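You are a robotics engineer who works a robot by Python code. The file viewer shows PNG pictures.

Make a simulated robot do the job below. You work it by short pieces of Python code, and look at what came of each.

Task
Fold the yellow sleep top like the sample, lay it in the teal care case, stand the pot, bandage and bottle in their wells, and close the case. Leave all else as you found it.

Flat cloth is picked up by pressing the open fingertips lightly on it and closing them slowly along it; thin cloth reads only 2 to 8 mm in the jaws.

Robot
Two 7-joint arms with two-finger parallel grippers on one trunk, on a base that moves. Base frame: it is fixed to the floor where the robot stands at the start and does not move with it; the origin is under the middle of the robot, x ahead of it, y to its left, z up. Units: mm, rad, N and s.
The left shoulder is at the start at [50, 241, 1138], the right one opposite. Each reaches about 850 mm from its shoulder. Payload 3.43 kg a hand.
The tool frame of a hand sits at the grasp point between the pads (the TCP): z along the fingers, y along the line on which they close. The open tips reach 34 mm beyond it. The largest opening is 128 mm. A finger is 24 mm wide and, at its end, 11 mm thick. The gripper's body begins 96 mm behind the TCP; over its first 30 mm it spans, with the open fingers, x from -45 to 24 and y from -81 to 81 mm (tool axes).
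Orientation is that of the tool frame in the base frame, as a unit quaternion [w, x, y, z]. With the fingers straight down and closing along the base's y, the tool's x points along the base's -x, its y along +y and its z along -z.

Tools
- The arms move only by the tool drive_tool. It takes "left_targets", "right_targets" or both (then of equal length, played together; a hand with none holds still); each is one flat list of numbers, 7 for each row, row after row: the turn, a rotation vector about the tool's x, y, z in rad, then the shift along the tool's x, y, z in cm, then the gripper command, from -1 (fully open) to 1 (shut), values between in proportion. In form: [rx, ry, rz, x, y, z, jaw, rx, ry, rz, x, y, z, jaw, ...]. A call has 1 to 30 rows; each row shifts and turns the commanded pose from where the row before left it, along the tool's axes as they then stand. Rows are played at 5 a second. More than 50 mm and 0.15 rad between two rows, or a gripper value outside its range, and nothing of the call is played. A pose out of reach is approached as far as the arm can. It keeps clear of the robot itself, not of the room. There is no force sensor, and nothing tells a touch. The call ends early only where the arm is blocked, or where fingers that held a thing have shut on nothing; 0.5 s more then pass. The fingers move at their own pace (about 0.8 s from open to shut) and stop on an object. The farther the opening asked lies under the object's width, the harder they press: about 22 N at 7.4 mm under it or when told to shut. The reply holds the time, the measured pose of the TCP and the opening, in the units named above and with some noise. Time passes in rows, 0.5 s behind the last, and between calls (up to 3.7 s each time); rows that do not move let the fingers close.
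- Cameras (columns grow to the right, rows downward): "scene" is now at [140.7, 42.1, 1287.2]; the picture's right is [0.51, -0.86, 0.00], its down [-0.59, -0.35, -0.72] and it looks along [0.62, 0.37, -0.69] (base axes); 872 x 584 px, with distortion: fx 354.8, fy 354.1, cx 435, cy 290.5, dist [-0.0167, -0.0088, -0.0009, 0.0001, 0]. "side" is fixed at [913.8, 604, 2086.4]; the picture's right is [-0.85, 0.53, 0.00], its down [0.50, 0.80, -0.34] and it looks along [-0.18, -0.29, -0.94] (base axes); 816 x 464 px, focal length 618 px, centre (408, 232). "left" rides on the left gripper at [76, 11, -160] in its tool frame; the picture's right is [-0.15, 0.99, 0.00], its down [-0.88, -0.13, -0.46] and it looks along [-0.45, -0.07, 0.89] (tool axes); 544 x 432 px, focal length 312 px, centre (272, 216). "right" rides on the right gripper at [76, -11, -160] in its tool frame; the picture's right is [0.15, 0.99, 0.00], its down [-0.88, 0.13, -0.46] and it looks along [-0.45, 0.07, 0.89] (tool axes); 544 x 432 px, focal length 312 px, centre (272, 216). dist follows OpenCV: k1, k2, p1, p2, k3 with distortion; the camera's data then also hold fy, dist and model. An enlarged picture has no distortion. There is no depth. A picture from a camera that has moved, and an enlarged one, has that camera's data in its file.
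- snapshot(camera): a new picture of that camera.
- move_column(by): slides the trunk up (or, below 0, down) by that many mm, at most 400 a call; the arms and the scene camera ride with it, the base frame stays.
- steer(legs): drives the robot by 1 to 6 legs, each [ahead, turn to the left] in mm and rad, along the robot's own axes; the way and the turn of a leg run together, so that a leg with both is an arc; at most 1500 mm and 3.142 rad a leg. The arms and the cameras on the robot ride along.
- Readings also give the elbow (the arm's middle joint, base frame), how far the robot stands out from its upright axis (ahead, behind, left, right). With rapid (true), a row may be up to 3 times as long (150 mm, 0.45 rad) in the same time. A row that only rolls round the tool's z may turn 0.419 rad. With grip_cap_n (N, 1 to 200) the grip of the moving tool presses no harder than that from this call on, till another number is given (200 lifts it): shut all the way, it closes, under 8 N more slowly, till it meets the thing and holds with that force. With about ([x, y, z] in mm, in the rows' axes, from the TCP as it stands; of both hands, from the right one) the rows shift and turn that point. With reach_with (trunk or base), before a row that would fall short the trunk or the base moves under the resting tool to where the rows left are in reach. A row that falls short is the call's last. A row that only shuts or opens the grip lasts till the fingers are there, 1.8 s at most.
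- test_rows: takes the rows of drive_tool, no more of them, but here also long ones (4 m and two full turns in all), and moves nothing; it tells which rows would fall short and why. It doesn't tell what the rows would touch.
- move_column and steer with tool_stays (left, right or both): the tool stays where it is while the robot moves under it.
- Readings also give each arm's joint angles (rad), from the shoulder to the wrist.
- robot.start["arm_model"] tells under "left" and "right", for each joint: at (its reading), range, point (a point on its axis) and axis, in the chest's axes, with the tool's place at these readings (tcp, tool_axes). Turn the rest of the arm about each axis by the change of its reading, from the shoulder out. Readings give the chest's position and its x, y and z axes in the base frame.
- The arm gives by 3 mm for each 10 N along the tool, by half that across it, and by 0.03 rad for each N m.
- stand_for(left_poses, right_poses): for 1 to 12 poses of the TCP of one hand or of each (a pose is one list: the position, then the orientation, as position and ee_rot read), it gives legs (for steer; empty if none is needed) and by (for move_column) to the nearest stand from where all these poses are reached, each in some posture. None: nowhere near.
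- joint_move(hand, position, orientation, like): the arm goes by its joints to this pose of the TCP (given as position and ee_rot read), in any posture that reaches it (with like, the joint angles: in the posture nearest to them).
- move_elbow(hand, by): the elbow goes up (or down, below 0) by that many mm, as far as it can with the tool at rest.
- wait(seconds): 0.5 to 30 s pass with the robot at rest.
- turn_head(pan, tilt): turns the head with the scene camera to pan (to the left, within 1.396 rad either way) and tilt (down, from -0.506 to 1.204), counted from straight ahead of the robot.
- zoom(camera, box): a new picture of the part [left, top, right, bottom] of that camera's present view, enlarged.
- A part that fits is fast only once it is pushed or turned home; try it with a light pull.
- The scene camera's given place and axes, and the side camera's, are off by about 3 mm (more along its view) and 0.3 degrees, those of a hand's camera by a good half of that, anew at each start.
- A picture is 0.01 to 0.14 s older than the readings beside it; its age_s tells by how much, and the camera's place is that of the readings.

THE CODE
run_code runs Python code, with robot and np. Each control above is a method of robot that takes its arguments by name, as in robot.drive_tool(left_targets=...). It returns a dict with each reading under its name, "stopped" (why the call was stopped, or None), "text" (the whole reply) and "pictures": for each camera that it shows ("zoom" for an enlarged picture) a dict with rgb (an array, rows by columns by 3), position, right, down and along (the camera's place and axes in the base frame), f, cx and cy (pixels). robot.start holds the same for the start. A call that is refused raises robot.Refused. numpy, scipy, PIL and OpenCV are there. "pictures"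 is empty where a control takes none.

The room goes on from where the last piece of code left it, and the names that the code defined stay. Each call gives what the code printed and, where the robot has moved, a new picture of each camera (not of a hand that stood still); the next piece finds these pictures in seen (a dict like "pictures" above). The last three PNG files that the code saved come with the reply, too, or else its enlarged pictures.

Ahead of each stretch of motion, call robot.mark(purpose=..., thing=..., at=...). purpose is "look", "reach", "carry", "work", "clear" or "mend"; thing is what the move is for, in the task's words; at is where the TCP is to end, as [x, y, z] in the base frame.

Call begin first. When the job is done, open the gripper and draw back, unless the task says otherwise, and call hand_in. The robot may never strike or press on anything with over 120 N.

Request:
begin()

```text
The code runs in /workdir/runs/start0.
time: 0.0
left_position: [371.5, 405.5, 952.6]
left_ee_rot: [0.0, -0.001, 1.0, 0.0]
left_opening: 128.0
left_joint angles: [-0.339, 1.89, 0.321, 1.995, 1.833, -1.419, 0.51]
left_elbow: [102.0, 533.0, 1229.0]
right_position: [436.8, -54.1, 987.1]
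right_ee_rot: [0.0, 0.0, 1.0, -0.001]
right_opening: 128.0
right_joint angles: [1.829, 0.377, -1.621, 1.674, -1.328, 1.593, -1.848]
right_elbow: [336.0, -337.0, 1212.0]
trunk travel left (down, up): [-309.0, 92.0]
robot x, y, heading: [3.0, 2.0, 0.004]
stands out: [480.0, 280.0, 600.0, 390.0]
chest position: [-0.0, 0.0, 1137.7]
chest axes: [[1.0, 0.0, 0.0], [0.0, 1.0, 0.0], [0.0, 0.0, 1.0]]
head pan, tilt: [0.538, 0.764]
at 0 s; pictures: scene, right, left, side
```

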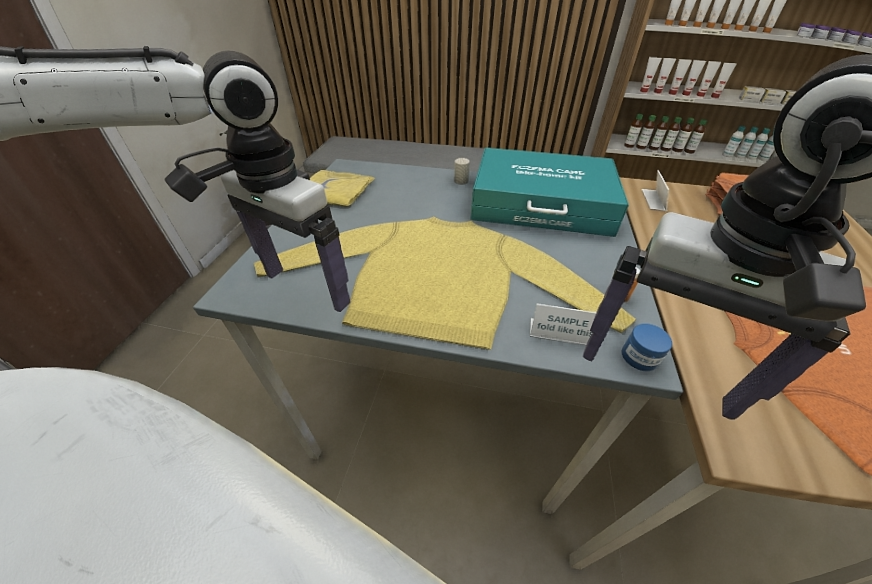

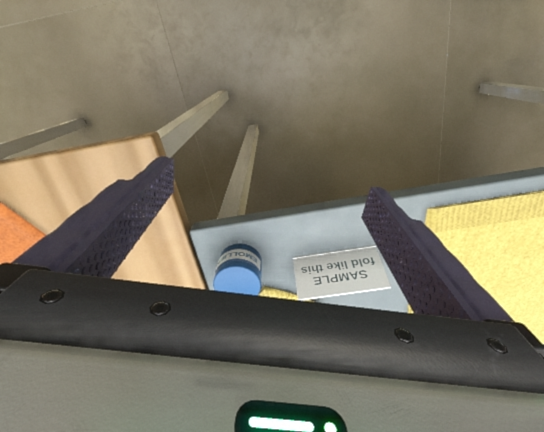

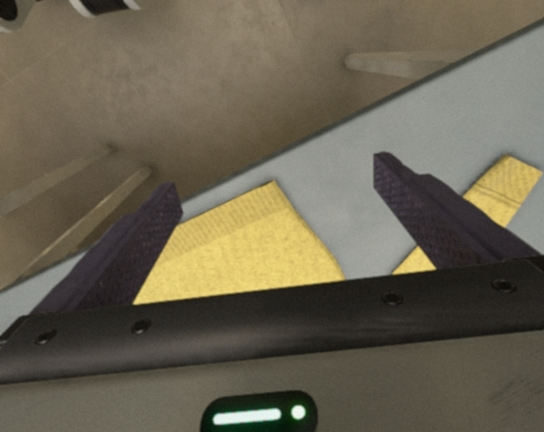

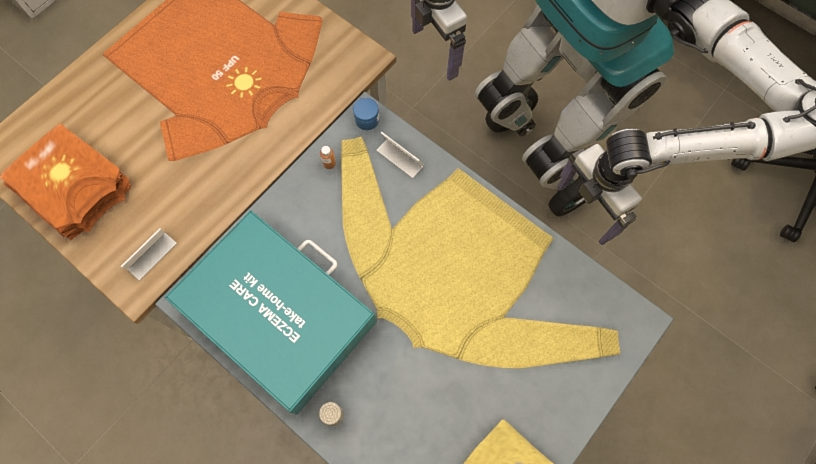

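```python
import numpy as np, json, cv2
from PIL import Image
st=robot.start
print(st.keys())
print(st['text'])
print(json.dumps(st['arm_model'],indent=0,default=str)[:3000])
for k,v in st['pictures'].items():
    print(k,{kk:(vv if kk!='rgb' else vv.shape) for kk,vv in v.items()})
z1=robot.zoom(camera='scene',box=[280,145,420,235])
z2=robot.zoom(camera='scene',box=[440,130,660,260])
z3=robot.zoom(camera='side',box=[420,380,600,464])
```

```text
dict_keys(['stopped', 'text', 'time', 'left_position', 'left_ee_rot', 'left_opening', 'left_joint angles', 'left_elbow', 'right_position', 'right_ee_rot', 'right_opening', 'right_joint angles', 'right_elbow', 'trunk travel left (down, up)', 'robot x, y, heading', 'stands out', 'chest position', 'chest axes', 'head pan, tilt', 'pictures', 'arm_model'])
time: 0.0
left_position: [371.5, 405.5, 952.6]
left_ee_rot: [0.0, -0.001, 1.0, 0.0]
left_opening: 128.0
left_joint angles: [-0.339, 1.89, 0.321, 1.995, 1.833, -1.419, 0.51]
left_elbow: [102.0, 533.0, 1229.0]
right_position: [436.8, -54.1, 987.1]
right_ee_rot: [0.0, 0.0, 1.0, -0.001]
right_opening: 128.0
right_joint angles: [1.829, 0.377, -1.621, 1.674, -1.328, 1.593, -1.848]
right_elbow: [336.0, -337.0, 1212.0]
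trunk travel left (down, up): [-309.0, 92.0]
robot x, y, heading: [3.0, 2.0, 0.004]
stands out: [480.0, 280.0, 600.0, 390.0]
chest position: [-0.0, 0.0, 1137.7]
chest axes: [[1.0, 0.0, 0.0], [0.0, 1.0, 0.0], [0.0, 0.0, 1.0]]
head pan, tilt: [0.538, 0.764]
{
"left": {
"at": [
-0.33894,
1.89019,
0.32184,
1.99543,
1.83277,
-1.41843,
0.51016
],
"range": [
[
-1.15192,
2.96706
],
[
-0.40143,
2.56563
],
[
-2.56563,
2.56563
],
[
0.03491,
2.51327
],
[
-2.86234,
2.86234
],
[
-2.00713,
2.00713
],
[
-3.00197,
3.00197
]
],
"point": [
[
50.0,
176.7,
0.0
],
[
50.0,
241.1,
0.0
],
[
59.7,
329.4,
27.5
],
[
102.3,
533.5,
91.2
],
[
195.2,
503.7,
81.8
],
[
371.3,
405.5,
50.9
],
[
371.4,
405.5,
-4.1
]
],
"axis": [
[
0.0,
-1.0,
0.0
],
[
0.9431,
0.0,
-0.3326
],
[
-0.1044,
-0.9494,
-0.2961
],
[
-0.0012,
0.2979,
-0.9546
],
[
-0.8632,
0.4816,
0.1514
],
[
-0.4873,
-0.8732,
-0.0006
],
[
-0.0007,
-0.0003,
1.0
]
],
"slides": [
false,
false,
false,
false,
false,
false,
false
],
"tcp": [
371.5,
405.5,
-185.1
],
"tool_axes": [
[
-1.0,
-0.0012,
-0.0007
],
[
-0.0012,
1.0,
0.0003
],
[
0.0007,
0.0003,
-1.0
]
]
},
"right": {
"at": [
1.82876,
0.37717,
-1.62106,
1.67395,
-1.3282,
1.59331,
-1.84865
],
"range": [
[
-1.15192,
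2.96706
],
[
-0.40143,
2.56563
],
[
-2.56563,
2.56563
],
[
0.03491,
2.51327
],
[
-2.86234,
2.86234
],
[
-2.00713,
2.00713
],
[
-3.00197,
3.00197
]
],
"point": [
[
50.0,
-176.8,
0.0
],
[
50.0,
-241.2,
0.0
],
[
133.6,
-275.4,
22.1
],
[
336.1,
-336.7,
74.4
],
[
381.0,
-249.8,
81.2
],
[
436.8,
-53.7,
85.4
],
[
436.8,
-53.8,
30.4
]
],
"axis": [
[
0.0,
-1.0,
0.0
],
[
0.2551,
0.0,
-0.9669
],
[
0.899,
-0.3682,
0.2372
],
[
-0.2369,
0.0468,
0.9704
],
[
0.2738,
0.9616,
0.0205
],
[
-0.9618,
0.2739,
-0.0004
],
[
-0.0001,
-0.002,
-1.0
]
],
"slides": [
false,
false,
false,
false,
false,
false,
false
],
"tcp": [
436.8,
-54.1,
-150.6
],
"tool_axes": [
[
-1.0,
-0.0005,
0.0001
],
[
-0.0005,
1.0,
-0.002
],
[
-0.0001,
-0.002,
-1.0
]
]
}
}
scene {'position': array([ 140.7,   42.1, 1287.2]), 'right': array([ 0.5119, -0.859 ,  0.    ]), 'down': array([-0.5942, -0.3541, -0.7222]), 'along': array([ 0.6204,  0.3697, -0.6917]), 'f': 354.8, 'cx': 435.0, 'cy': 290.5, 'fy': 354.1, 'dist': array([-0.0167, -0.0088, -0.0009,  0.0001,  0.    ]), 'model': 'radial', 'age_s': 0.023, 'rgb': (584, 872, 3)}
right {'position': array([ 360.9,  -65.8, 1146.1]), 'right': array([-0.1474,  0.9891, -0.0023]), 'down': array([0.8794, 0.1321, 0.4573]), 'along': array([ 0.4526,  0.0654, -0.8893]), 'f': 312.1, 'cx': 272.0, 'cy': 216.0, 'age_s': 0.019, 'rgb': (432, 544, 3)}
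left {'position': array([ 295.1,  416.7, 1111.4]), 'right': array([1.447e-01, 9.895e-01, 8.000e-04]), 'down': array([ 0.8794, -0.129 ,  0.4584]), 'along': array([ 0.4536, -0.0656, -0.8887]), 'f': 312.1, 'cx': 272.0, 'cy': 216.0, 'age_s': 0.045, 'rgb': (432, 544, 3)}
side {'position': array([ 913.8,  604. , 2086.4]), 'right': array([-0.8498,  0.527 ,  0.    ]), 'down': array([ 0.4962,  0.8001, -0.3372]), 'along': array([-0.1777, -0.2865, -0.9414]), 'f': 617.8, 'cx': 408.0, 'cy': 232.0, 'age_s': 0.016, 'rgb': (464, 816, 3)}
at 0 s; pictures: 002_zoom.png, 003_zoom.png, 004_zoom.png
```

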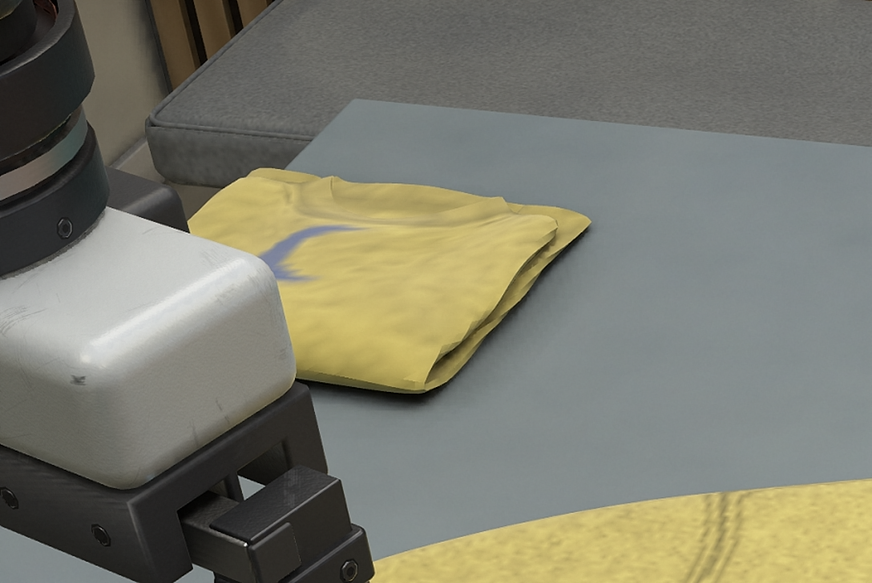

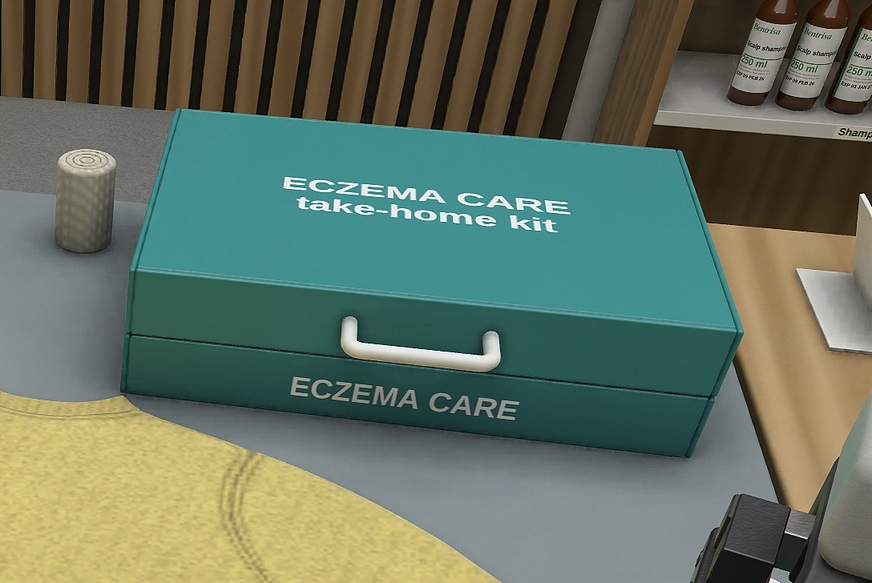

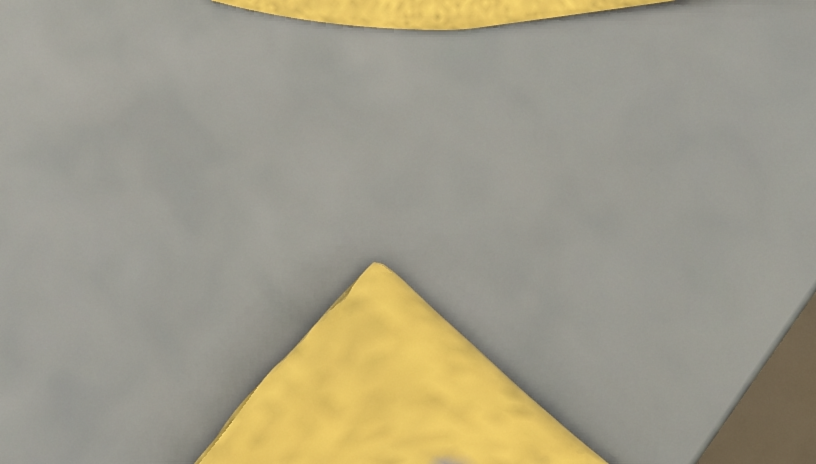

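```python
from scipy.spatial.transform import Rotation as R
np.set_printoptions(precision=1,suppress=True,linewidth=160)
def ray(p,u,v):
    if 'dist' in p and p.get('dist') is not None and np.any(p['dist']):
        K=np.array([[p['f'],0,p['cx']],[0,p.get('fy',p['f']),p['cy']],[0,0,1.]])
        xy=cv2.undistortPoints(np.array([[[u,v]]],float),K,np.array(p['dist'],float)).ravel()
    else:
        xy=np.array([(u-p['cx'])/p['f'],(v-p['cy'])/p.get('fy',p['f'])])
    d=np.array(p['along'])+xy[0]*np.array(p['right'])+xy[1]*np.array(p['down'])
    return np.array(p['position'],float),d/np.linalg.norm(d)
def onz(p,u,v,z):
    o,d=ray(p,u,v); return o+d*(z-o[2])/d[2]
def tri(*obs):
    A=np.zeros((3,3));b=np.zeros(3);rs=[]
    for p,u,v in obs:
        o,d=ray(p,u,v);M=np.eye(3)-np.outer(d,d);A+=M;b+=M@o;rs.append((o,M))
    X=np.linalg.solve(A,b)
    return X,[round(float(np.linalg.norm(M@(X-o))),1) for o,M in rs]
def proj(p,X):
    X=np.atleast_2d(np.array(X,float))-np.array(p['position'])
    x=X@p['right']/(X@p['along']);y=X@p['down']/(X@p['along'])
    if 'dist' in p and p.get('dist') is not None:
        k1,k2,p1,p2,k3=p['dist'];r2=x*x+y*y;c=1+k1*r2+k2*r2*r2+k3*r2**3
        x,y=x*c+2*p1*x*y+p2*(r2+2*x*x),y*c+p1*(r2+2*y*y)+2*p2*x*y
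    return np.stack([p['f']*x+p['cx'],p.get('fy',p['f'])*y+p['cy']],-1)
P0=st['pictures']
S0,D0=P0['scene'],P0['side']
def zoom(cam,box,name=None):
    r=robot.zoom(camera=cam,box=box); p=r['pictures']['zoom']
    if name: Image.fromarray(p['rgb']).save(name)
    return p
Za=zoom('side',[290,80,450,200],'a.png')
Zb=zoom('scene',[510,250,700,410],'b.png')
Zc=zoom('side',[140,190,400,440],'c.png')
for z in (Za,Zb,Zc): print({k:v for k,v in z.items() if k!='rgb'},z['rgb'].shape)
for n,a,b in [('table near-left',(194,308),(672,318)),('hem L',(343,323),(552,239)),('hem R',(490,348),(458,169)),('case top fl',(473,188),(375,318)),('case top fr',(628,204),(250,211)),('case top bl',(486,149),(294,411)),('case top br',(612,159),(166,295)),('bandage',(462,161),(330,413)),('pot',(651,338),(366,107))]:
    print(n,tri((S0,*a),(D0,*b)))
```

```text
{'position': array([ 913.8,  604. , 2086.4]), 'right': array([-0.8,  0.5,  0. ]), 'down': array([ 0.5,  0.8, -0.3]), 'along': array([-0.2, -0.3, -0.9]), 'f': 2388.7, 'cx': 554.9, 'cy': 587.7, 'age_s': 0.016} (464, 816, 3)
{'position': array([ 140.7,   42.1, 1287.2]), 'right': array([ 0.5, -0.9,  0. ]), 'down': array([-0.6, -0.4, -0.7]), 'along': array([ 0.6,  0.4, -0.7]), 'f': 1271.6, 'cx': -181.2, 'cy': 146.5, 'age_s': 0.023} (583, 872, 3)
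{'position': array([ 913.8,  604. , 2086.4]), 'right': array([-0.8,  0.5,  0. ]), 'down': array([ 0.5,  0.8, -0.3]), 'along': array([-0.2, -0.3, -0.9]), 'f': 1146.6, 'cx': 664.1, 'cy': 78.0, 'age_s': 0.016} (464, 816, 3)
table near-left (array([300.3, 669.3, 801.9]), [0.3, 0.3])
hem L (array([413.6, 395.2, 809.3]), [0.1, 0.1])
hem R (array([495.9, 146.9, 811.1]), [0.5, 0.5])
case top fl (array([837.9, 356.5, 889.6]), [1.5, 1.5])
case top fr (array([942.7,  30.4, 893.8]), [1.4, 1.4])
case top bl (array([1056.6,  426.4,  890.6]), [3.1, 3.1])
case top br (array([1164. ,  105.2,  896.1]), [2.8, 2.8])
bandage (array([1000.9,  466.3,  868.7]), [1.3, 1.3])
pot (array([604.2, -72.1, 860.6]), [3.2, 3.2])
at 0 s; pictures: a.png, b.png, c.png
```

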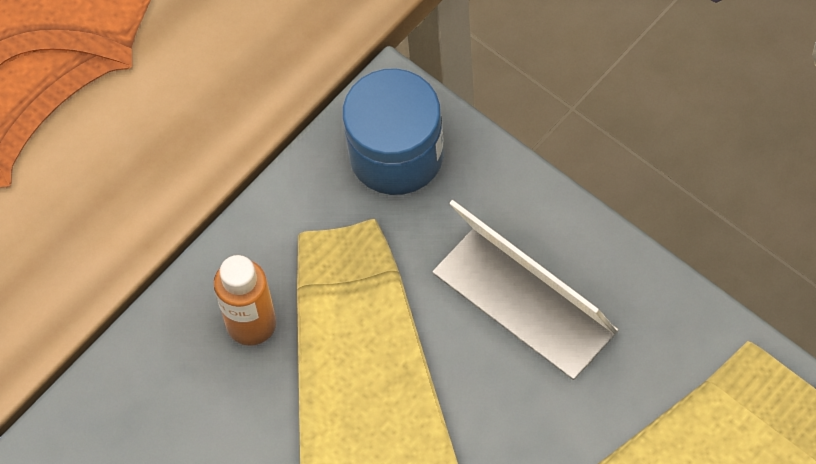

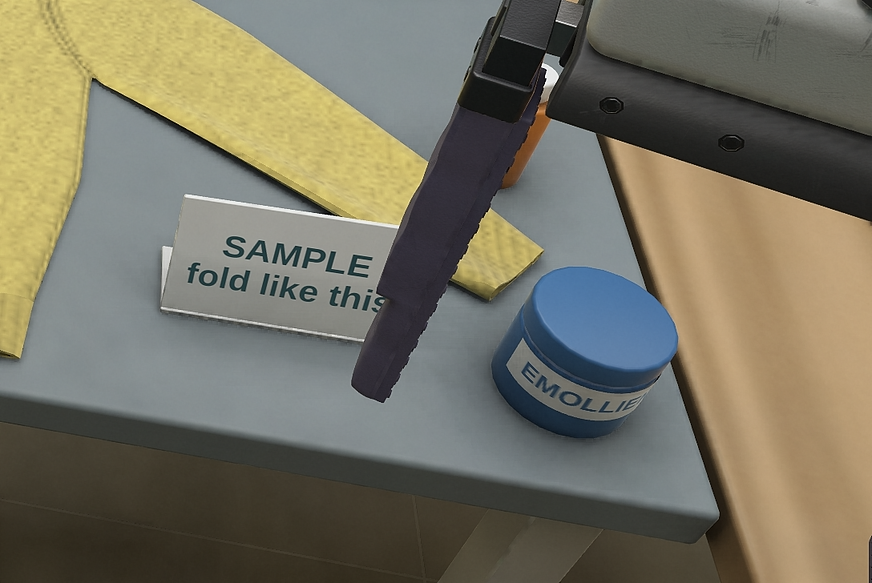

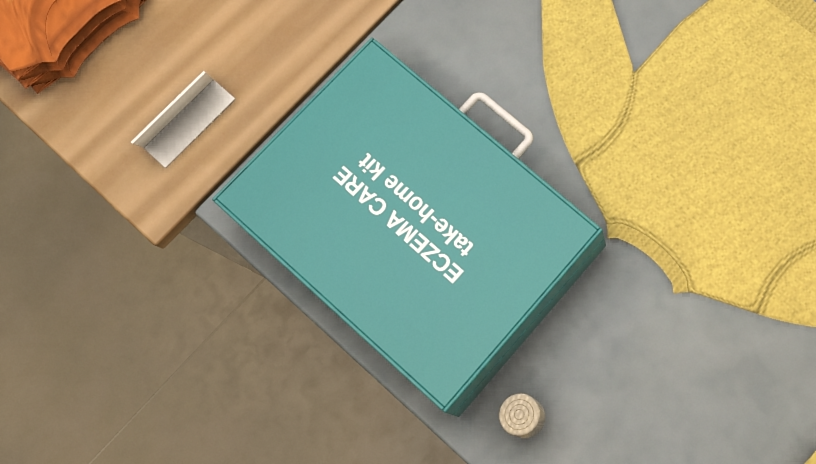

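```python
Zd=zoom('side',[320,120,690,400])
Ze=zoom('scene',[180,200,420,350])
for n,a,b in [('table near-right',(Zb,718,513),(Za,388,47)),('cuffR a',(Zb,489,300),(Za,375,220)),('cuffR b',(Zb,543,251),(Za,300,233)),('hemR',(Zb,21,358),(Za,750,342)),('sign top L',(Zb,185,195),(Za,613,322)),('sign base backL',(Zb,162,247),(Za,574,377)),('pot',(Zb,605,318),(Za,392,111)),('armpit R',(Zb,92,77),(Zc,635,71))]:
    print(n,tri(a,b))
Image.fromarray(Zd['rgb']).save('a.png');Image.fromarray(Ze['rgb']).save('b.png')
```

```text
table near-right (array([ 573. , -139.9,  808.3]), [1.2, 1.2])
cuffR a (array([641.2, -36.9, 812.5]), [2.5, 2.5])
cuffR b (array([684.4, -52.8, 815. ]), [1.5, 1.5])
hemR (array([494.5, 145. , 810.4]), [0.6, 0.6])
sign top L (array([573.1, 109.8, 866.8]), [4.8, 4.8])
sign base backL (array([594.1, 111.2, 810.8]), [1.0, 1.0])
pot (array([606.5, -72.3, 858.7]), [0.8, 0.8])
armpit R (array([697.6, 190.8, 811.4]), [0.5, 0.5])
at 0 s; pictures: a.png, b.png
```

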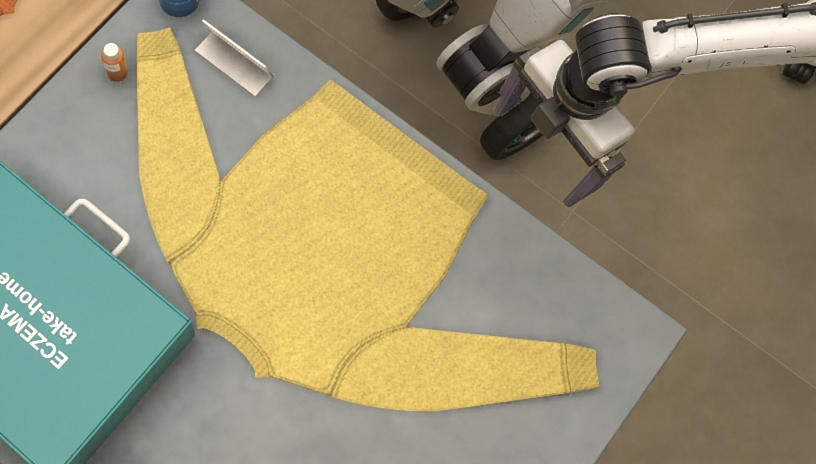

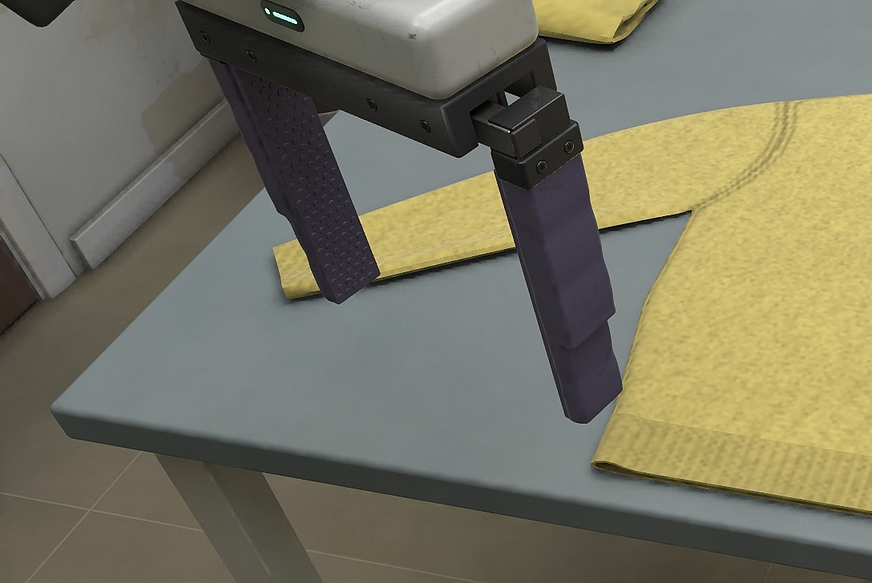

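```python
from PIL import ImageDraw
TH=np.arctan2(272.7,809.2)
EA=np.array([np.cos(TH),np.sin(TH),0]);EL=np.array([-np.sin(TH),np.cos(TH),0]);EZ=np.array([0,0,1.])
def W(a,l,z): return a*EA+l*EL+z*EZ
def T(X): X=np.array(X,float); return np.array([X@EA,X@EL,X[2]])
def ortho(p,z,a0,a1,l0,l1,s=1.0,grid=50,name=None):
    # image: up = away, left = left
    H=int((a1-a0)*s);Wd=int((l1-l0)*s)
    aa=a1-(np.arange(H)+.5)/s;ll=l1-(np.arange(Wd)+.5)/s
    A,L=np.meshgrid(aa,ll,indexing='ij')
    X=A[...,None]*EA+L[...,None]*EL+z*EZ
    uv=proj(p,X.reshape(-1,3)).reshape(H,Wd,2).astype(np.float32)
    behind=((X-p['position'])@p['along'])<=0
    uv[behind]=-10
    im=cv2.remap(p['rgb'],uv[...,0],uv[...,1],cv2.INTER_CUBIC)
    im=Image.fromarray(im)
    if grid:
        d=ImageDraw.Draw(im,'RGBA')
        for a in range(int(np.ceil(a0/grid))*grid,int(a1)+1,grid):
            y=(a1-a)*s;d.line([(0,y),(Wd,y)],fill=(255,0,0,70));d.text((2,y+1),str(a),fill=(255,0,0,255))
        for l in range(int(np.ceil(l0/grid))*grid,int(l1)+1,grid):
            x=(l1-l)*s;d.line([(x,0),(x,H)],fill=(255,0,0,70));d.text((x+2,2),str(l),fill=(255,0,0,255))
    if name: im.save(name)
    return im
ortho(D0,809,450,1250,-380,620,1.2,name='a.png')
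ortho(S0,809,450,1250,-380,620,1.2,name='b.png')
ortho(z1['pictures']['zoom'],815,850,1200,250,600,2.5,name='c.png')
```

```text
at 0 s; pictures: a.png, b.png, c.png
```

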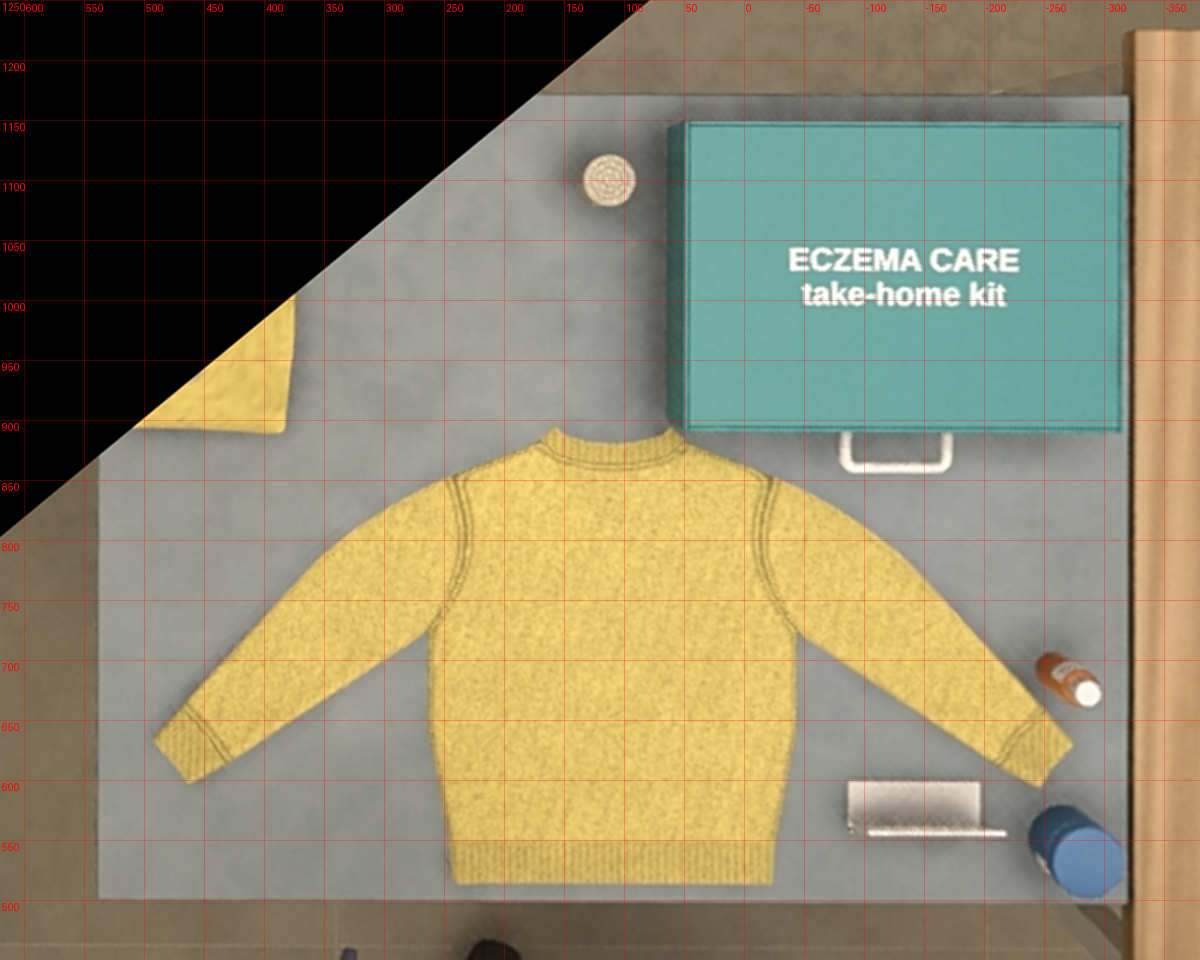

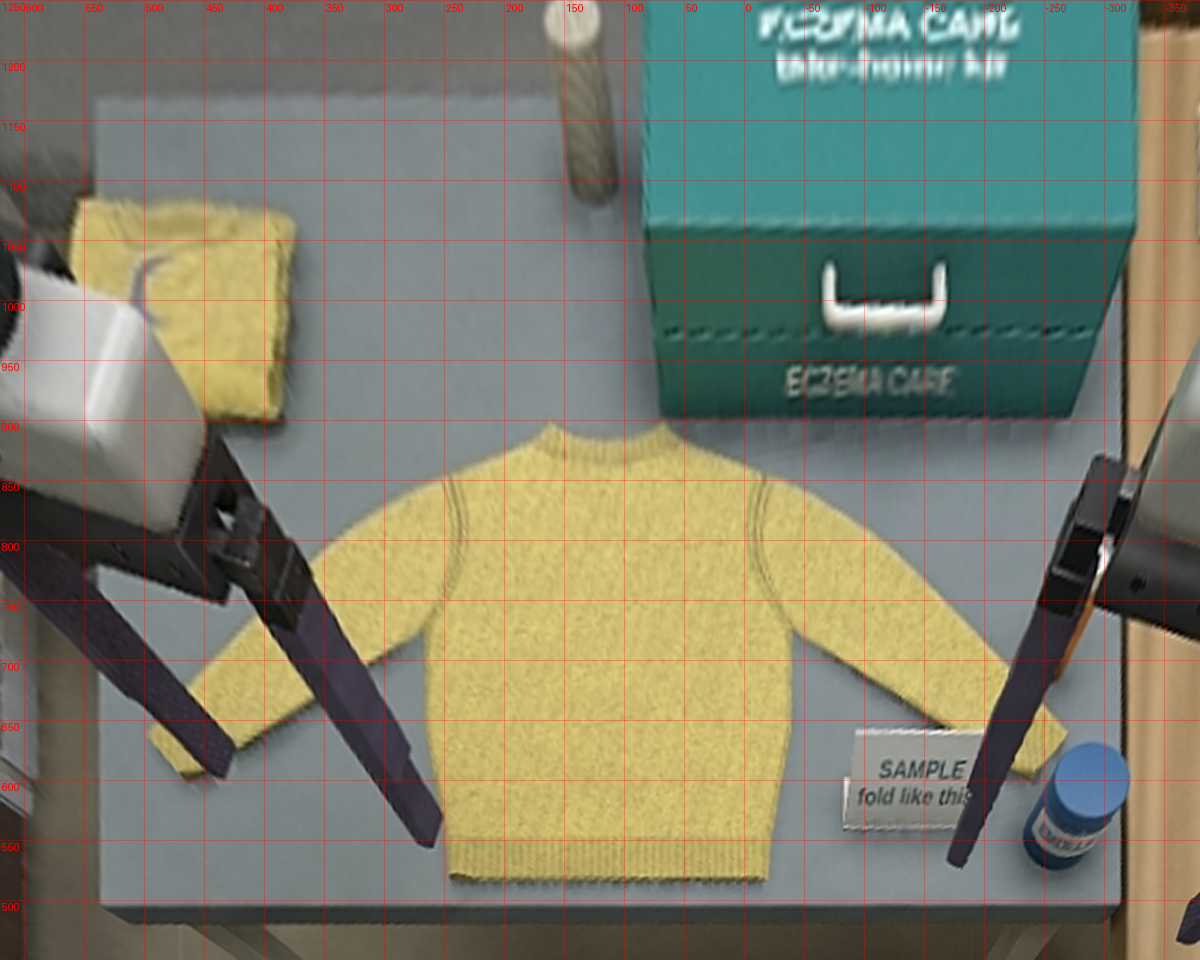

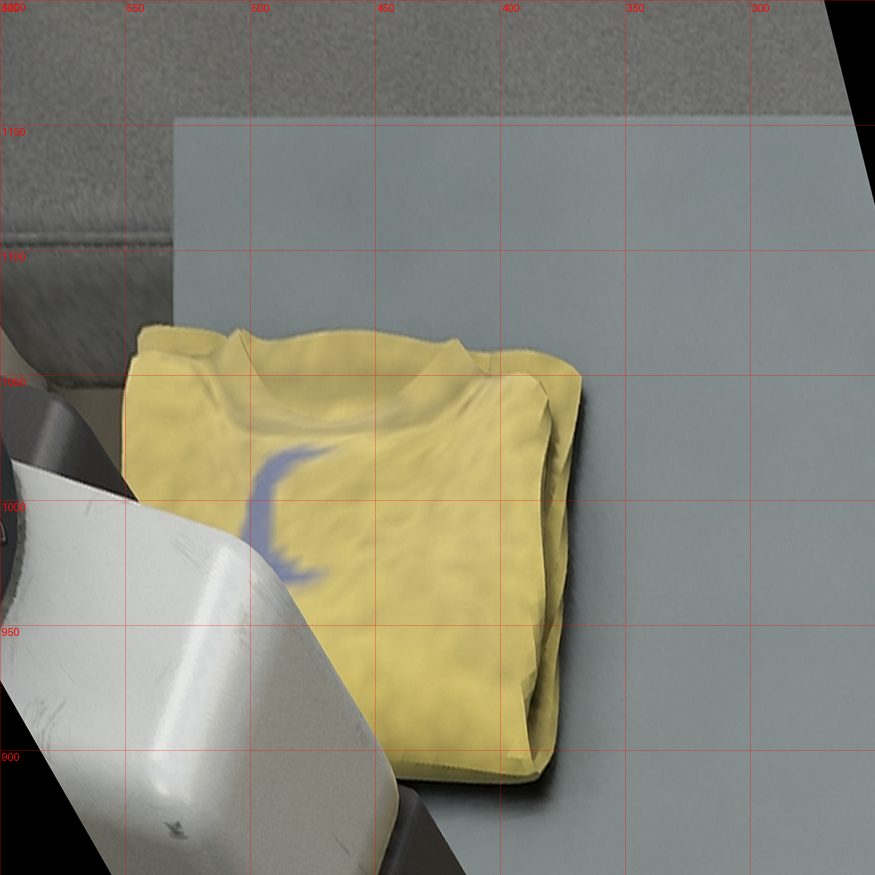

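```python
Zr=zoom('side',[440,0,816,260],'a.png')
def Q(Rm):
    x,y,z,w=R.from_matrix(Rm).as_quat(); return [float(w),float(x),float(y),float(z)]
def RM(q): return R.from_quat([q[1],q[2],q[3],q[0]]).as_matrix()
RT=np.stack([EA,EL,EZ],1)
RD=np.diag([-1.,1,-1])
def ori(yaw=0,pitch=0,roll=0):
    # table frame; yaw about z (deg), pitch>0: fingers point away (along hand's forward), roll>0 about hand's forward axis
    return RT@R.from_euler('z',yaw,degrees=True).as_matrix()@R.from_euler('y',-pitch,degrees=True).as_matrix()@R.from_euler('x',roll,degrees=True).as_matrix()@RD
print(ori(0,30)@[0,0,1])
def pose(a,l,z,**k): return [float(v) for v in W(a,l,z)]+Q(ori(**k))
for nm,Lp,Rp in [('fold',[pose(617,477,840),pose(840,240,840),pose(530,235,840),pose(850,170,840)],[pose(617,-257,840),pose(840,-20,840),pose(530,-15,840),pose(850,50,840)]),
  ('bandage',[pose(1097,125,845,pitch=40)],None),('bandage down',[pose(1097,125,845,pitch=0)],None),('well',None,[pose(1090,-230,860,pitch=30)]),('lid',None,[pose(1170,-115,1110,pitch=80)])]:
    kw={}
    if Lp: kw['left_poses']=Lp
    if Rp: kw['right_poses']=Rp
    r=robot.stand_for(**kw); print(nm,r['text'])
```

```text
[ 0.5  0.2 -0.9]
fold legs: [[0.0, 0.785], [318.2, 0.0], [0.0, -0.524]]
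by: 0.0
bandage legs: [[0.0, 0.588], [270.4, 0.0], [0.0, -1.112]]
by: 0.0
bandage down legs: [[0.0, 0.464], [1341.6, 0.0], [0.0, -0.202]]
by: 0.0
well legs: [[0.0, 0.244], [309.2, 0.0], [0.0, 1.326]]
by: -200.0
lid legs: [[0.0, 0.588], [270.4, 0.0], [0.0, 0.459]]
by: 0.0
at 0 s; pictures: scene, side, a.png
```

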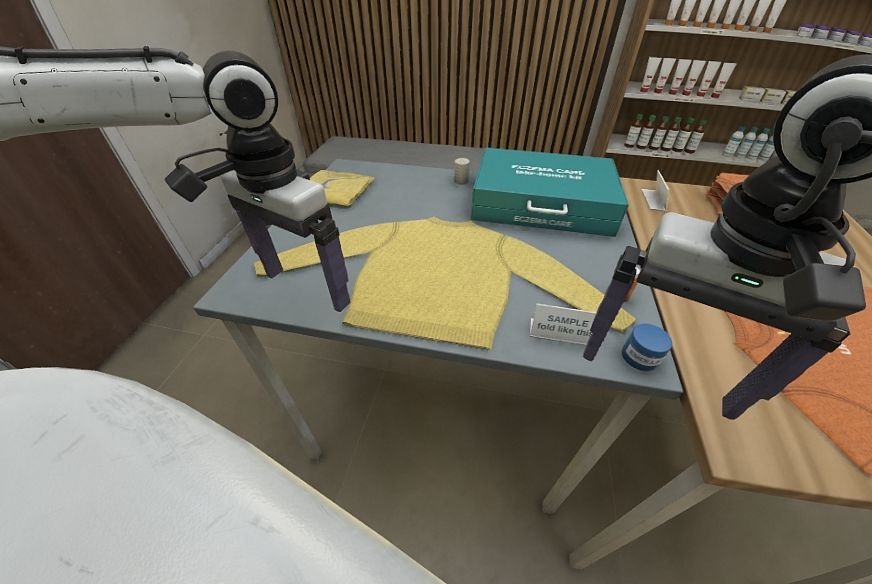

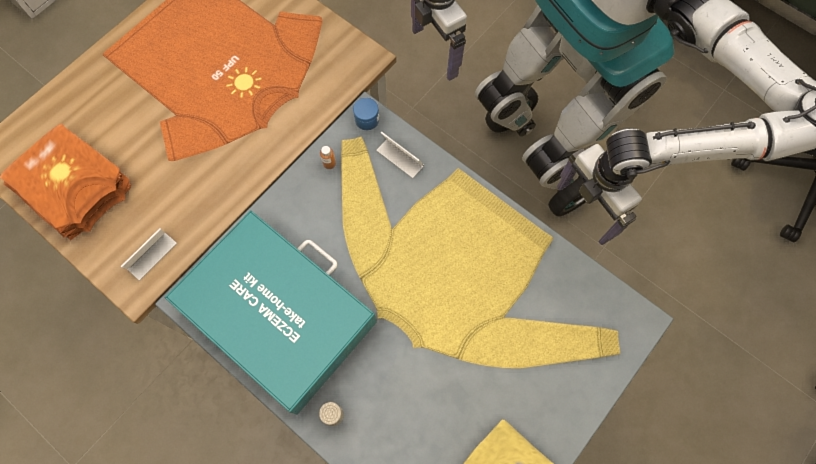

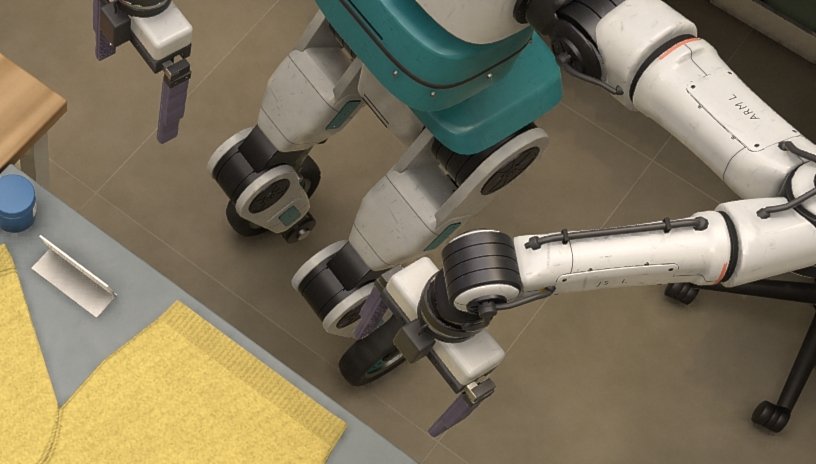

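```python
for z in (700,800,850,900,950,1000):
    print(z,onz(Zr,415,107,z),onz(Zr,450,150,z),onz(Zr,330,30,z),onz(Zr,490,42,z))
for z in (300,400,500): print('knee',z,onz(Zr,295,285,z),onz(Zr,210,168,z))
print('wheel',onz(Zr,355,383,100))
print('legs',T(onz(S0,318,458,0)),T(onz(S0,548,510,0)),T(onz(S0,575,565,0)))
AM=st['arm_model']
def fk(hand,q):
    m=AM[hand];Rm=np.eye(3);t=np.zeros(3);pts=[];axs=[]
    for i in range(7):
        ax=np.array(m['axis'][i]);ax=ax/np.linalg.norm(ax);p=np.array(m['point'][i])
        pts.append(Rm@p+t);axs.append(Rm@ax)
        Ri=R.from_rotvec(ax*(q[i]-m['at'][i])).as_matrix()
        t=Rm@(p-Ri@p)+t;Rm=Rm@Ri
    return Rm@np.array(m['tcp'])+t,Rm@np.array(m['tool_axes']).T,np.array(pts),np.array(axs)
def ik(hand,p,Rm,q0,it=150):
    q=np.array(q0,float);rg=np.array(AM[hand]['range'])
    for k in range(it):
        x,Rx,pts,axs=fk(hand,q)
        e=np.r_[(p-x)/200,R.from_matrix(Rm@Rx.T).as_rotvec()]
        if np.linalg.norm(e)<1e-3:break
        J=np.vstack([np.cross(axs,x-pts).T/200,axs.T])
        w=np.ones(7)
        for _ in range(2):
            Jw=J*w
            dq=w*(Jw.T@np.linalg.solve(Jw@Jw.T+2e-3*np.eye(6),e))
            w=np.where(((q>=rg[:,1]-.03)&(dq>0))|((q<=rg[:,0]+.03)&(dq<0)),0,w)
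        dq*=min(1,.25/max(1e-9,np.abs(dq).max()))
        q=np.clip(q+dq,rg[:,0]+.03,rg[:,1]-.03)
    return q,np.linalg.norm(e[:3])*200,np.linalg.norm(e[3:])
for h in ('left','right'):
    x,Rx,pts,axs=fk(h,AM[h]['at']);print(h,np.linalg.norm(pts[3]-pts[1]),np.linalg.norm(pts[5]-pts[3]),np.linalg.norm(x-pts[5]))
    best=max((np.linalg.norm((lambda P:P[5]-P[1])(fk(h,[0,0,0,e,0,0,0])[2])),e) for e in np.arange(0.035,1,.02));print(best, np.linalg.norm((lambda P:P[5]-P[1])(fk(h,[0,0,0,2.51,0,0,0])[2])))
```

```text
700 [-15.4  26.6 700. ] [-13.4 112.7 700. ] [  10.  -152.3  700. ] [-183.5   -6.2  700. ]
800 [ 51.7  68.3 800. ] [ 53.4 148.1 800. ] [ 75.2 -97.7 800. ] [-104.4   37.8  800. ]
850 [ 85.2  89.1 850. ] [ 86.9 165.8 850. ] [107.8 -70.4 850. ] [-64.8  59.8 850. ]
900 [118.7 109.9 900. ] [120.3 183.6 900. ] [140.4 -43.2 900. ] [-25.2  81.8 900. ]
950 [152.2 130.8 950. ] [153.8 201.3 950. ] [173.  -15.9 950. ] [ 14.3 103.8 950. ]
1000 [ 185.7  151.6 1000. ] [ 187.2  219.  1000. ] [ 205.6   11.4 1000. ] [  53.9  125.8 1000. ]
knee 300 [130.7  47.2 300. ] [ 124.9 -234.7  300. ]
knee 400 [174.5  78.4 400. ] [ 169.  -187.8  400. ]
knee 500 [218.4 109.5 500. ] [ 213.2 -140.8  500. ]
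wheel [ 66.5 217.5 100. ]
legs [536.2 501.2  -0. ] [ 539.7 -290.8    0. ] [ 407.  -368.4    0. ]
left 310.7257472434494 300.61452060737184 236.0000847457475
(np.float64(611.3384080949332), np.float64(0.135)) 227.68387597392356
right 310.65868730811314 300.5835823859979 236.0003389828074
(np.float64(611.2445275194543), np.float64(0.135)) 227.70580691967095
at 0 s; pictures: none, as the robot has not moved
```

```python
import time, os
print(os.cpu_count())
Z1=zoom('right',[170,200,330,327],'a.png')
Z2=zoom('side',[335,85,435,185],'b.png')
Z3=zoom('scene',[520,295,690,409],'c.png')
```

```text
2
at 0 s; pictures: a.png, b.png, c.png
```

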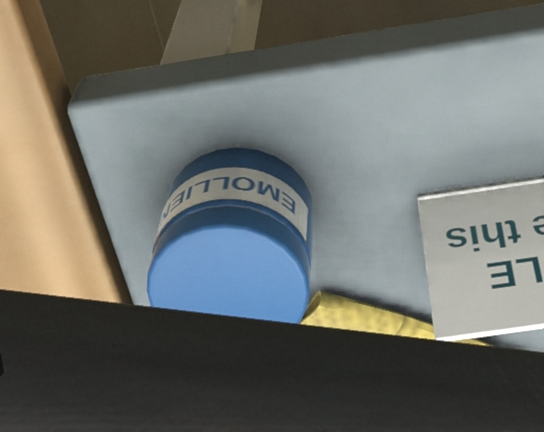

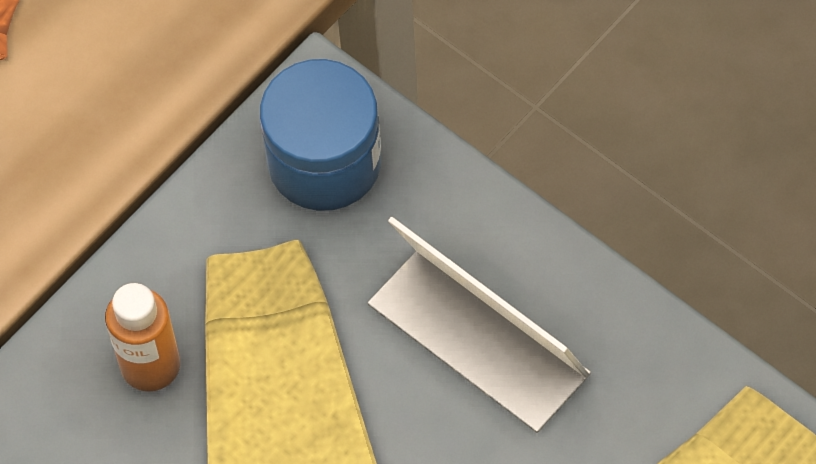

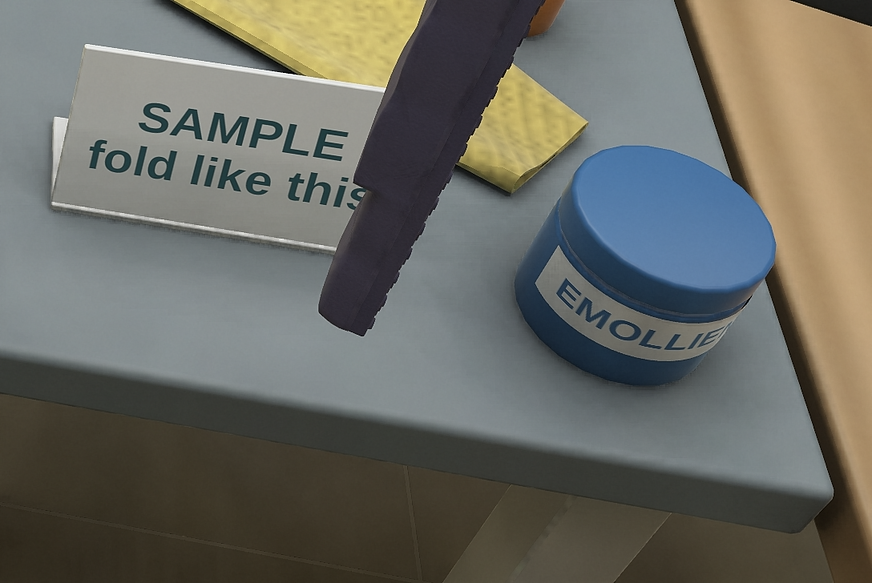

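```python
print('cuff',tri((Z1,319,292),(Z2,298,240),(Z3,512,193)))
print('sign top R',tri((Z1,436,341),(Z2,389,221)))
print('sign top L',tri((Z2,567,352),(Z3,85,45)))
print('sign base backL',tri((Z2,537,430),(Z3,53,117)))
print('table corner',tri((Z1,69,103),(Z2,316,33),(Z3,831,490)))
src='''
import numpy as np, cv2
from scipy.spatial import cKDTree
half=[(880,0),(883,30),(893,48),(880,62),(853,133),(825,185),(790,235),(700,322),(635,382),(598,353),(722,153),(650,153),(513,133),(513,0)]
poly=np.array([(a,110+l) for a,l in half]+[(a,110-l) for a,l in half[::-1][1:-1]],np.float32)
class Cloth:
    def __init__(s,Lg=18.,h=10.,mu=0.6,mus=0.5):
        s.h=h;s.mu=mu;s.mus=mus
        A=np.arange(515,900,h);L=110+np.arange(-40,41)*h
        idx=-np.ones((len(A),len(L)),int);P=[]
        for i,a in enumerate(A):
            for j,l in enumerate(L):
                if cv2.pointPolygonTest(poly,(float(a),float(l)),True)>-2: idx[i,j]=len(P);P.append((a,l,0))
        s.X0=np.array(P,float);s.X=s.X0.copy();s.V=s.X*0;s.idx=idx
        g=lambda i,j: idx[i,j] if 0<=i<idx.shape[0] and 0<=j<idx.shape[1] else -1
        s.E=[];s.B=[]
        for (di,dj),al in (((1,0),0),((0,1),0),((1,1),1),((1,-1),1)):
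            for c in (0,1):
                e=[(g(i,j),g(i+di,j+dj)) for i in range(idx.shape[0]) for j in range(idx.shape[1]) if (i if di else j)%2==c and g(i,j)>=0 and g(i+di,j+dj)>=0]
                s.E.append((np.array(e).T,h*np.hypot(di,dj),al))
        import scipy.sparse as sp
        rows=[]
        for di,dj in ((1,0),(0,1)):
            rows+=[(g(i-di,j-dj),g(i,j),g(i+di,j+dj)) for i in range(idx.shape[0]) for j in range(idx.shape[1]) if min(g(i-di,j-dj),g(i,j),g(i+di,j+dj))>=0]
        rows=np.array(rows);n=len(rows)
        D=sp.csr_matrix((np.tile([1,-2,1.],n),(np.repeat(np.arange(n),3),rows.ravel())),shape=(n,len(P)))
        s.K=(D.T@D*(9810*Lg**3/h**4)).tocsr()
        s.quads=np.array([(g(i,j),g(i+1,j),g(i+1,j+1),g(i,j+1)) for i in range(idx.shape[0]) for j in range(idx.shape[1]) if min(g(i,j),g(i+1,j),g(i+1,j+1),g(i,j+1))>=0])
    def near0(s,a,l,r=11): return np.where(np.hypot(s.X0[:,0]-a,s.X0[:,1]-l)<r)[0]
    def run(s,T,grips=(),dt=0.001):
        X=s.X;V=s.V;n=int(T/dt);w=np.ones(len(X));gs=[]
        for ids,path in grips:
            w[ids]=0;gs.append((ids,path))
        d=0.9*s.h;N=len(X)
        for k in range(n):
            if k%10==0:
                pr=cKDTree(X).query_pairs(d+5,output_type='ndarray')
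                pr=pr[np.linalg.norm(s.X0[pr[:,0]]-s.X0[pr[:,1]],axis=1)>1.5*s.h];pi,pj=pr.T
            V=V*(1-6*dt)+dt*(-(s.K@X));V[:,2]-=9810*dt
            Xp=X.copy();X=X+V*dt*w[:,None]
            for ids,path in gs: X[ids]=path((k+1)/n)
            for (i,j),r,al in s.E:
                e=X[j]-X[i];ln=np.sqrt((e*e).sum(1))+1e-9
                c=((ln-r)/ln/(w[i]+w[j]+1e-9+al*30))[:,None]*e
                X[i]+=c*w[i,None];X[j]-=c*w[j,None]
            if len(pi):
                e=X[pj]-X[pi];ln=np.sqrt((e*e).sum(1))+1e-9;m=ln<d
                if m.any():
                    i=pi[m];j=pj[m];nn=e[m]/ln[m,None];pen=(d-ln[m])
                    rel=(X[j]-Xp[j])-(X[i]-Xp[i]);rel-=nn*(rel*nn).sum(1)[:,None];rl=np.linalg.norm(rel,axis=1)+1e-9
                    c=(nn*pen[:,None]-rel*np.minimum(1,s.mus*pen/rl)[:,None])*0.3
                    for a in range(3): X[:,a]+=w*(np.bincount(j,c[:,a],N)-np.bincount(i,c[:,a],N))
            m=(X[:,2]<0)&(w>0);pen=-X[m,2];X[m,2]=0
            r=X[m,:2]-Xp[m,:2];rl=np.linalg.norm(r,axis=1)+1e-9
            X[m,:2]-=r*np.minimum(1,s.mu*pen/rl)[:,None]
            V=(X-Xp)/dt
        s.X=X;s.V=V
    def grip(s,a,l,pts,r=8):
        ids=s.near0(a,l,r)
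        if not len(ids): ids=s.near0(a,l,12)
        ids=ids[:1]
        base=s.X[ids].copy();P=np.vstack([base.mean(0),pts]);cl=np.r_[0,np.cumsum(np.linalg.norm(np.diff(P,axis=0),axis=1))];cl/=cl[-1]
        return ids,lambda t:np.array([[np.interp(t*t*(3-2*t),cl,P[:,c]) for c in range(3)]])
    def draw(s):
        im=np.full((460,620,3),120,np.uint8);q=s.quads;o=np.argsort(s.X[q,2].mean(1))
        for f in q[o]:
            p=s.X[f];nz=np.cross(p[2]-p[0],p[3]-p[1]);nz/=np.linalg.norm(nz)+1e-9
            sl=abs(s.X0[f,1].mean()-110)>150
            col=np.array(((240,210,90) if nz[2]>0 else (90,160,240)) if not sl else ((240,150,70) if nz[2]>0 else (80,220,200)))*(0.45+0.4*abs(nz[2])+min(.15,p[:,2].mean()/200))
            cv2.fillConvexPoly(im,np.int32(np.c_[500-p[:,1],930-p[:,0]]),tuple(int(c) for c in col))
        for l in (195,25): cv2.line(im,(500-l,0),(500-l,460),(255,0,0),1)
        return im
'''
open('mycloth.py','w').write(src)
exec(src)
def arc(p0,p1,hgt,n=12):
    t=np.linspace(0,np.pi,n+1)[1:];p0=np.array(p0,float);p1=np.array(p1,float)
    P=p0+(p1-p0)*((1-np.cos(t))/2)[:,None];P[:,2]+=hgt*np.sin(t);return P
t0=time.time();ims=[]
for ga,gl in ((835,240),(785,255)):
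    c=Cloth()
    c.run(1.5,[c.grip(ga,gl,arc((ga,gl,0),(ga,400-gl,15),55)),c.grip(525,235,arc((525,235,0),(525,165,15),45))]);c.run(.4);ims.append(c.draw())
    c.run(2.5,[c.grip(622,465,[(680,330,130),(700,150,230),(680,40,200),(620,100,130),(535,150,30)])]);c.run(.4);ims.append(c.draw())
print(time.time()-t0)
Image.fromarray(np.vstack([np.hstack(ims[:2]),np.hstack(ims[2:])])).save('a.png')
```

```text
cuff (array([640.6, -37.2, 811.5]), [1.7, 3.3, 2.1])
sign top R (array([610.2,   1.2, 865. ]), [0.8, 0.8])
sign top L (array([575.6, 105.7, 867.4]), [0.1, 0.1])
sign base backL (array([594.5, 111.4, 810.7]), [1.0, 1.0])
table corner (array([ 571.3, -139.7,  807.3]), [2.6, 1.8, 1.8])
10.875570297241211
at 0 s; pictures: a.png
```

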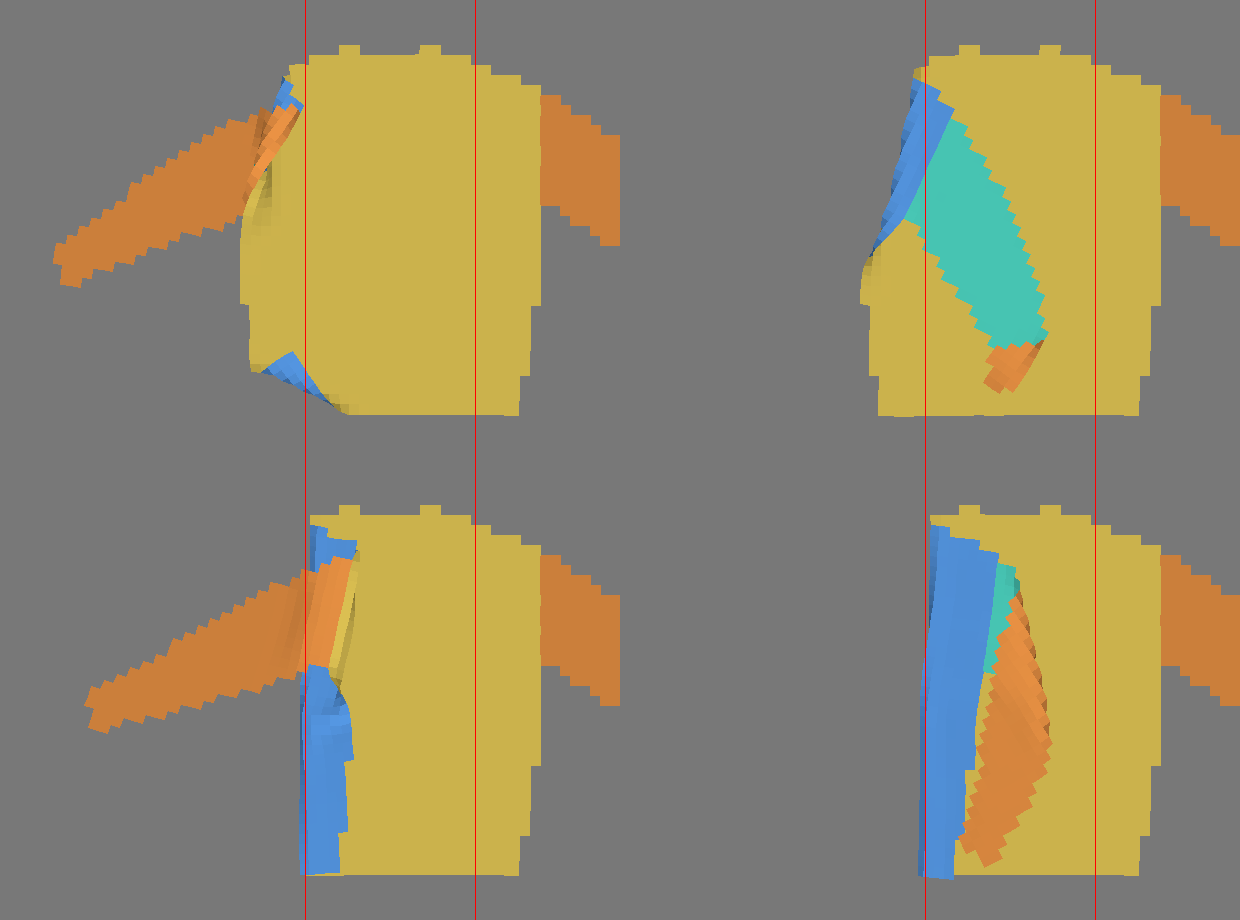

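```python
t0=time.time();ims=[]
for Lg in (12,26):
  for ga,gl in ((785,255),(765,285),(745,255)):
    c=Cloth(Lg=Lg)
    c.run(1.5,[c.grip(ga,gl,arc((ga,gl,0),(ga,400-gl,15),gl-195)),c.grip(535,225,arc((535,225,0),(535,175,15),35))]);c.run(.4);ims.append(c.draw()[:,60:520])
    c.run(2.5,[c.grip(622,465,[(680,330,130),(700,150,220),(680,50,190),(620,110,120),(545,150,30)])]);c.run(.4);ims.append(c.draw()[:,240:520])
print(time.time()-t0)
Image.fromarray(np.vstack([np.hstack(ims[:6]),np.hstack(ims[6:])])).resize((1554,644)).save('a.png')
```

```text
32.9473717212677
at 0 s; pictures: a.png
```

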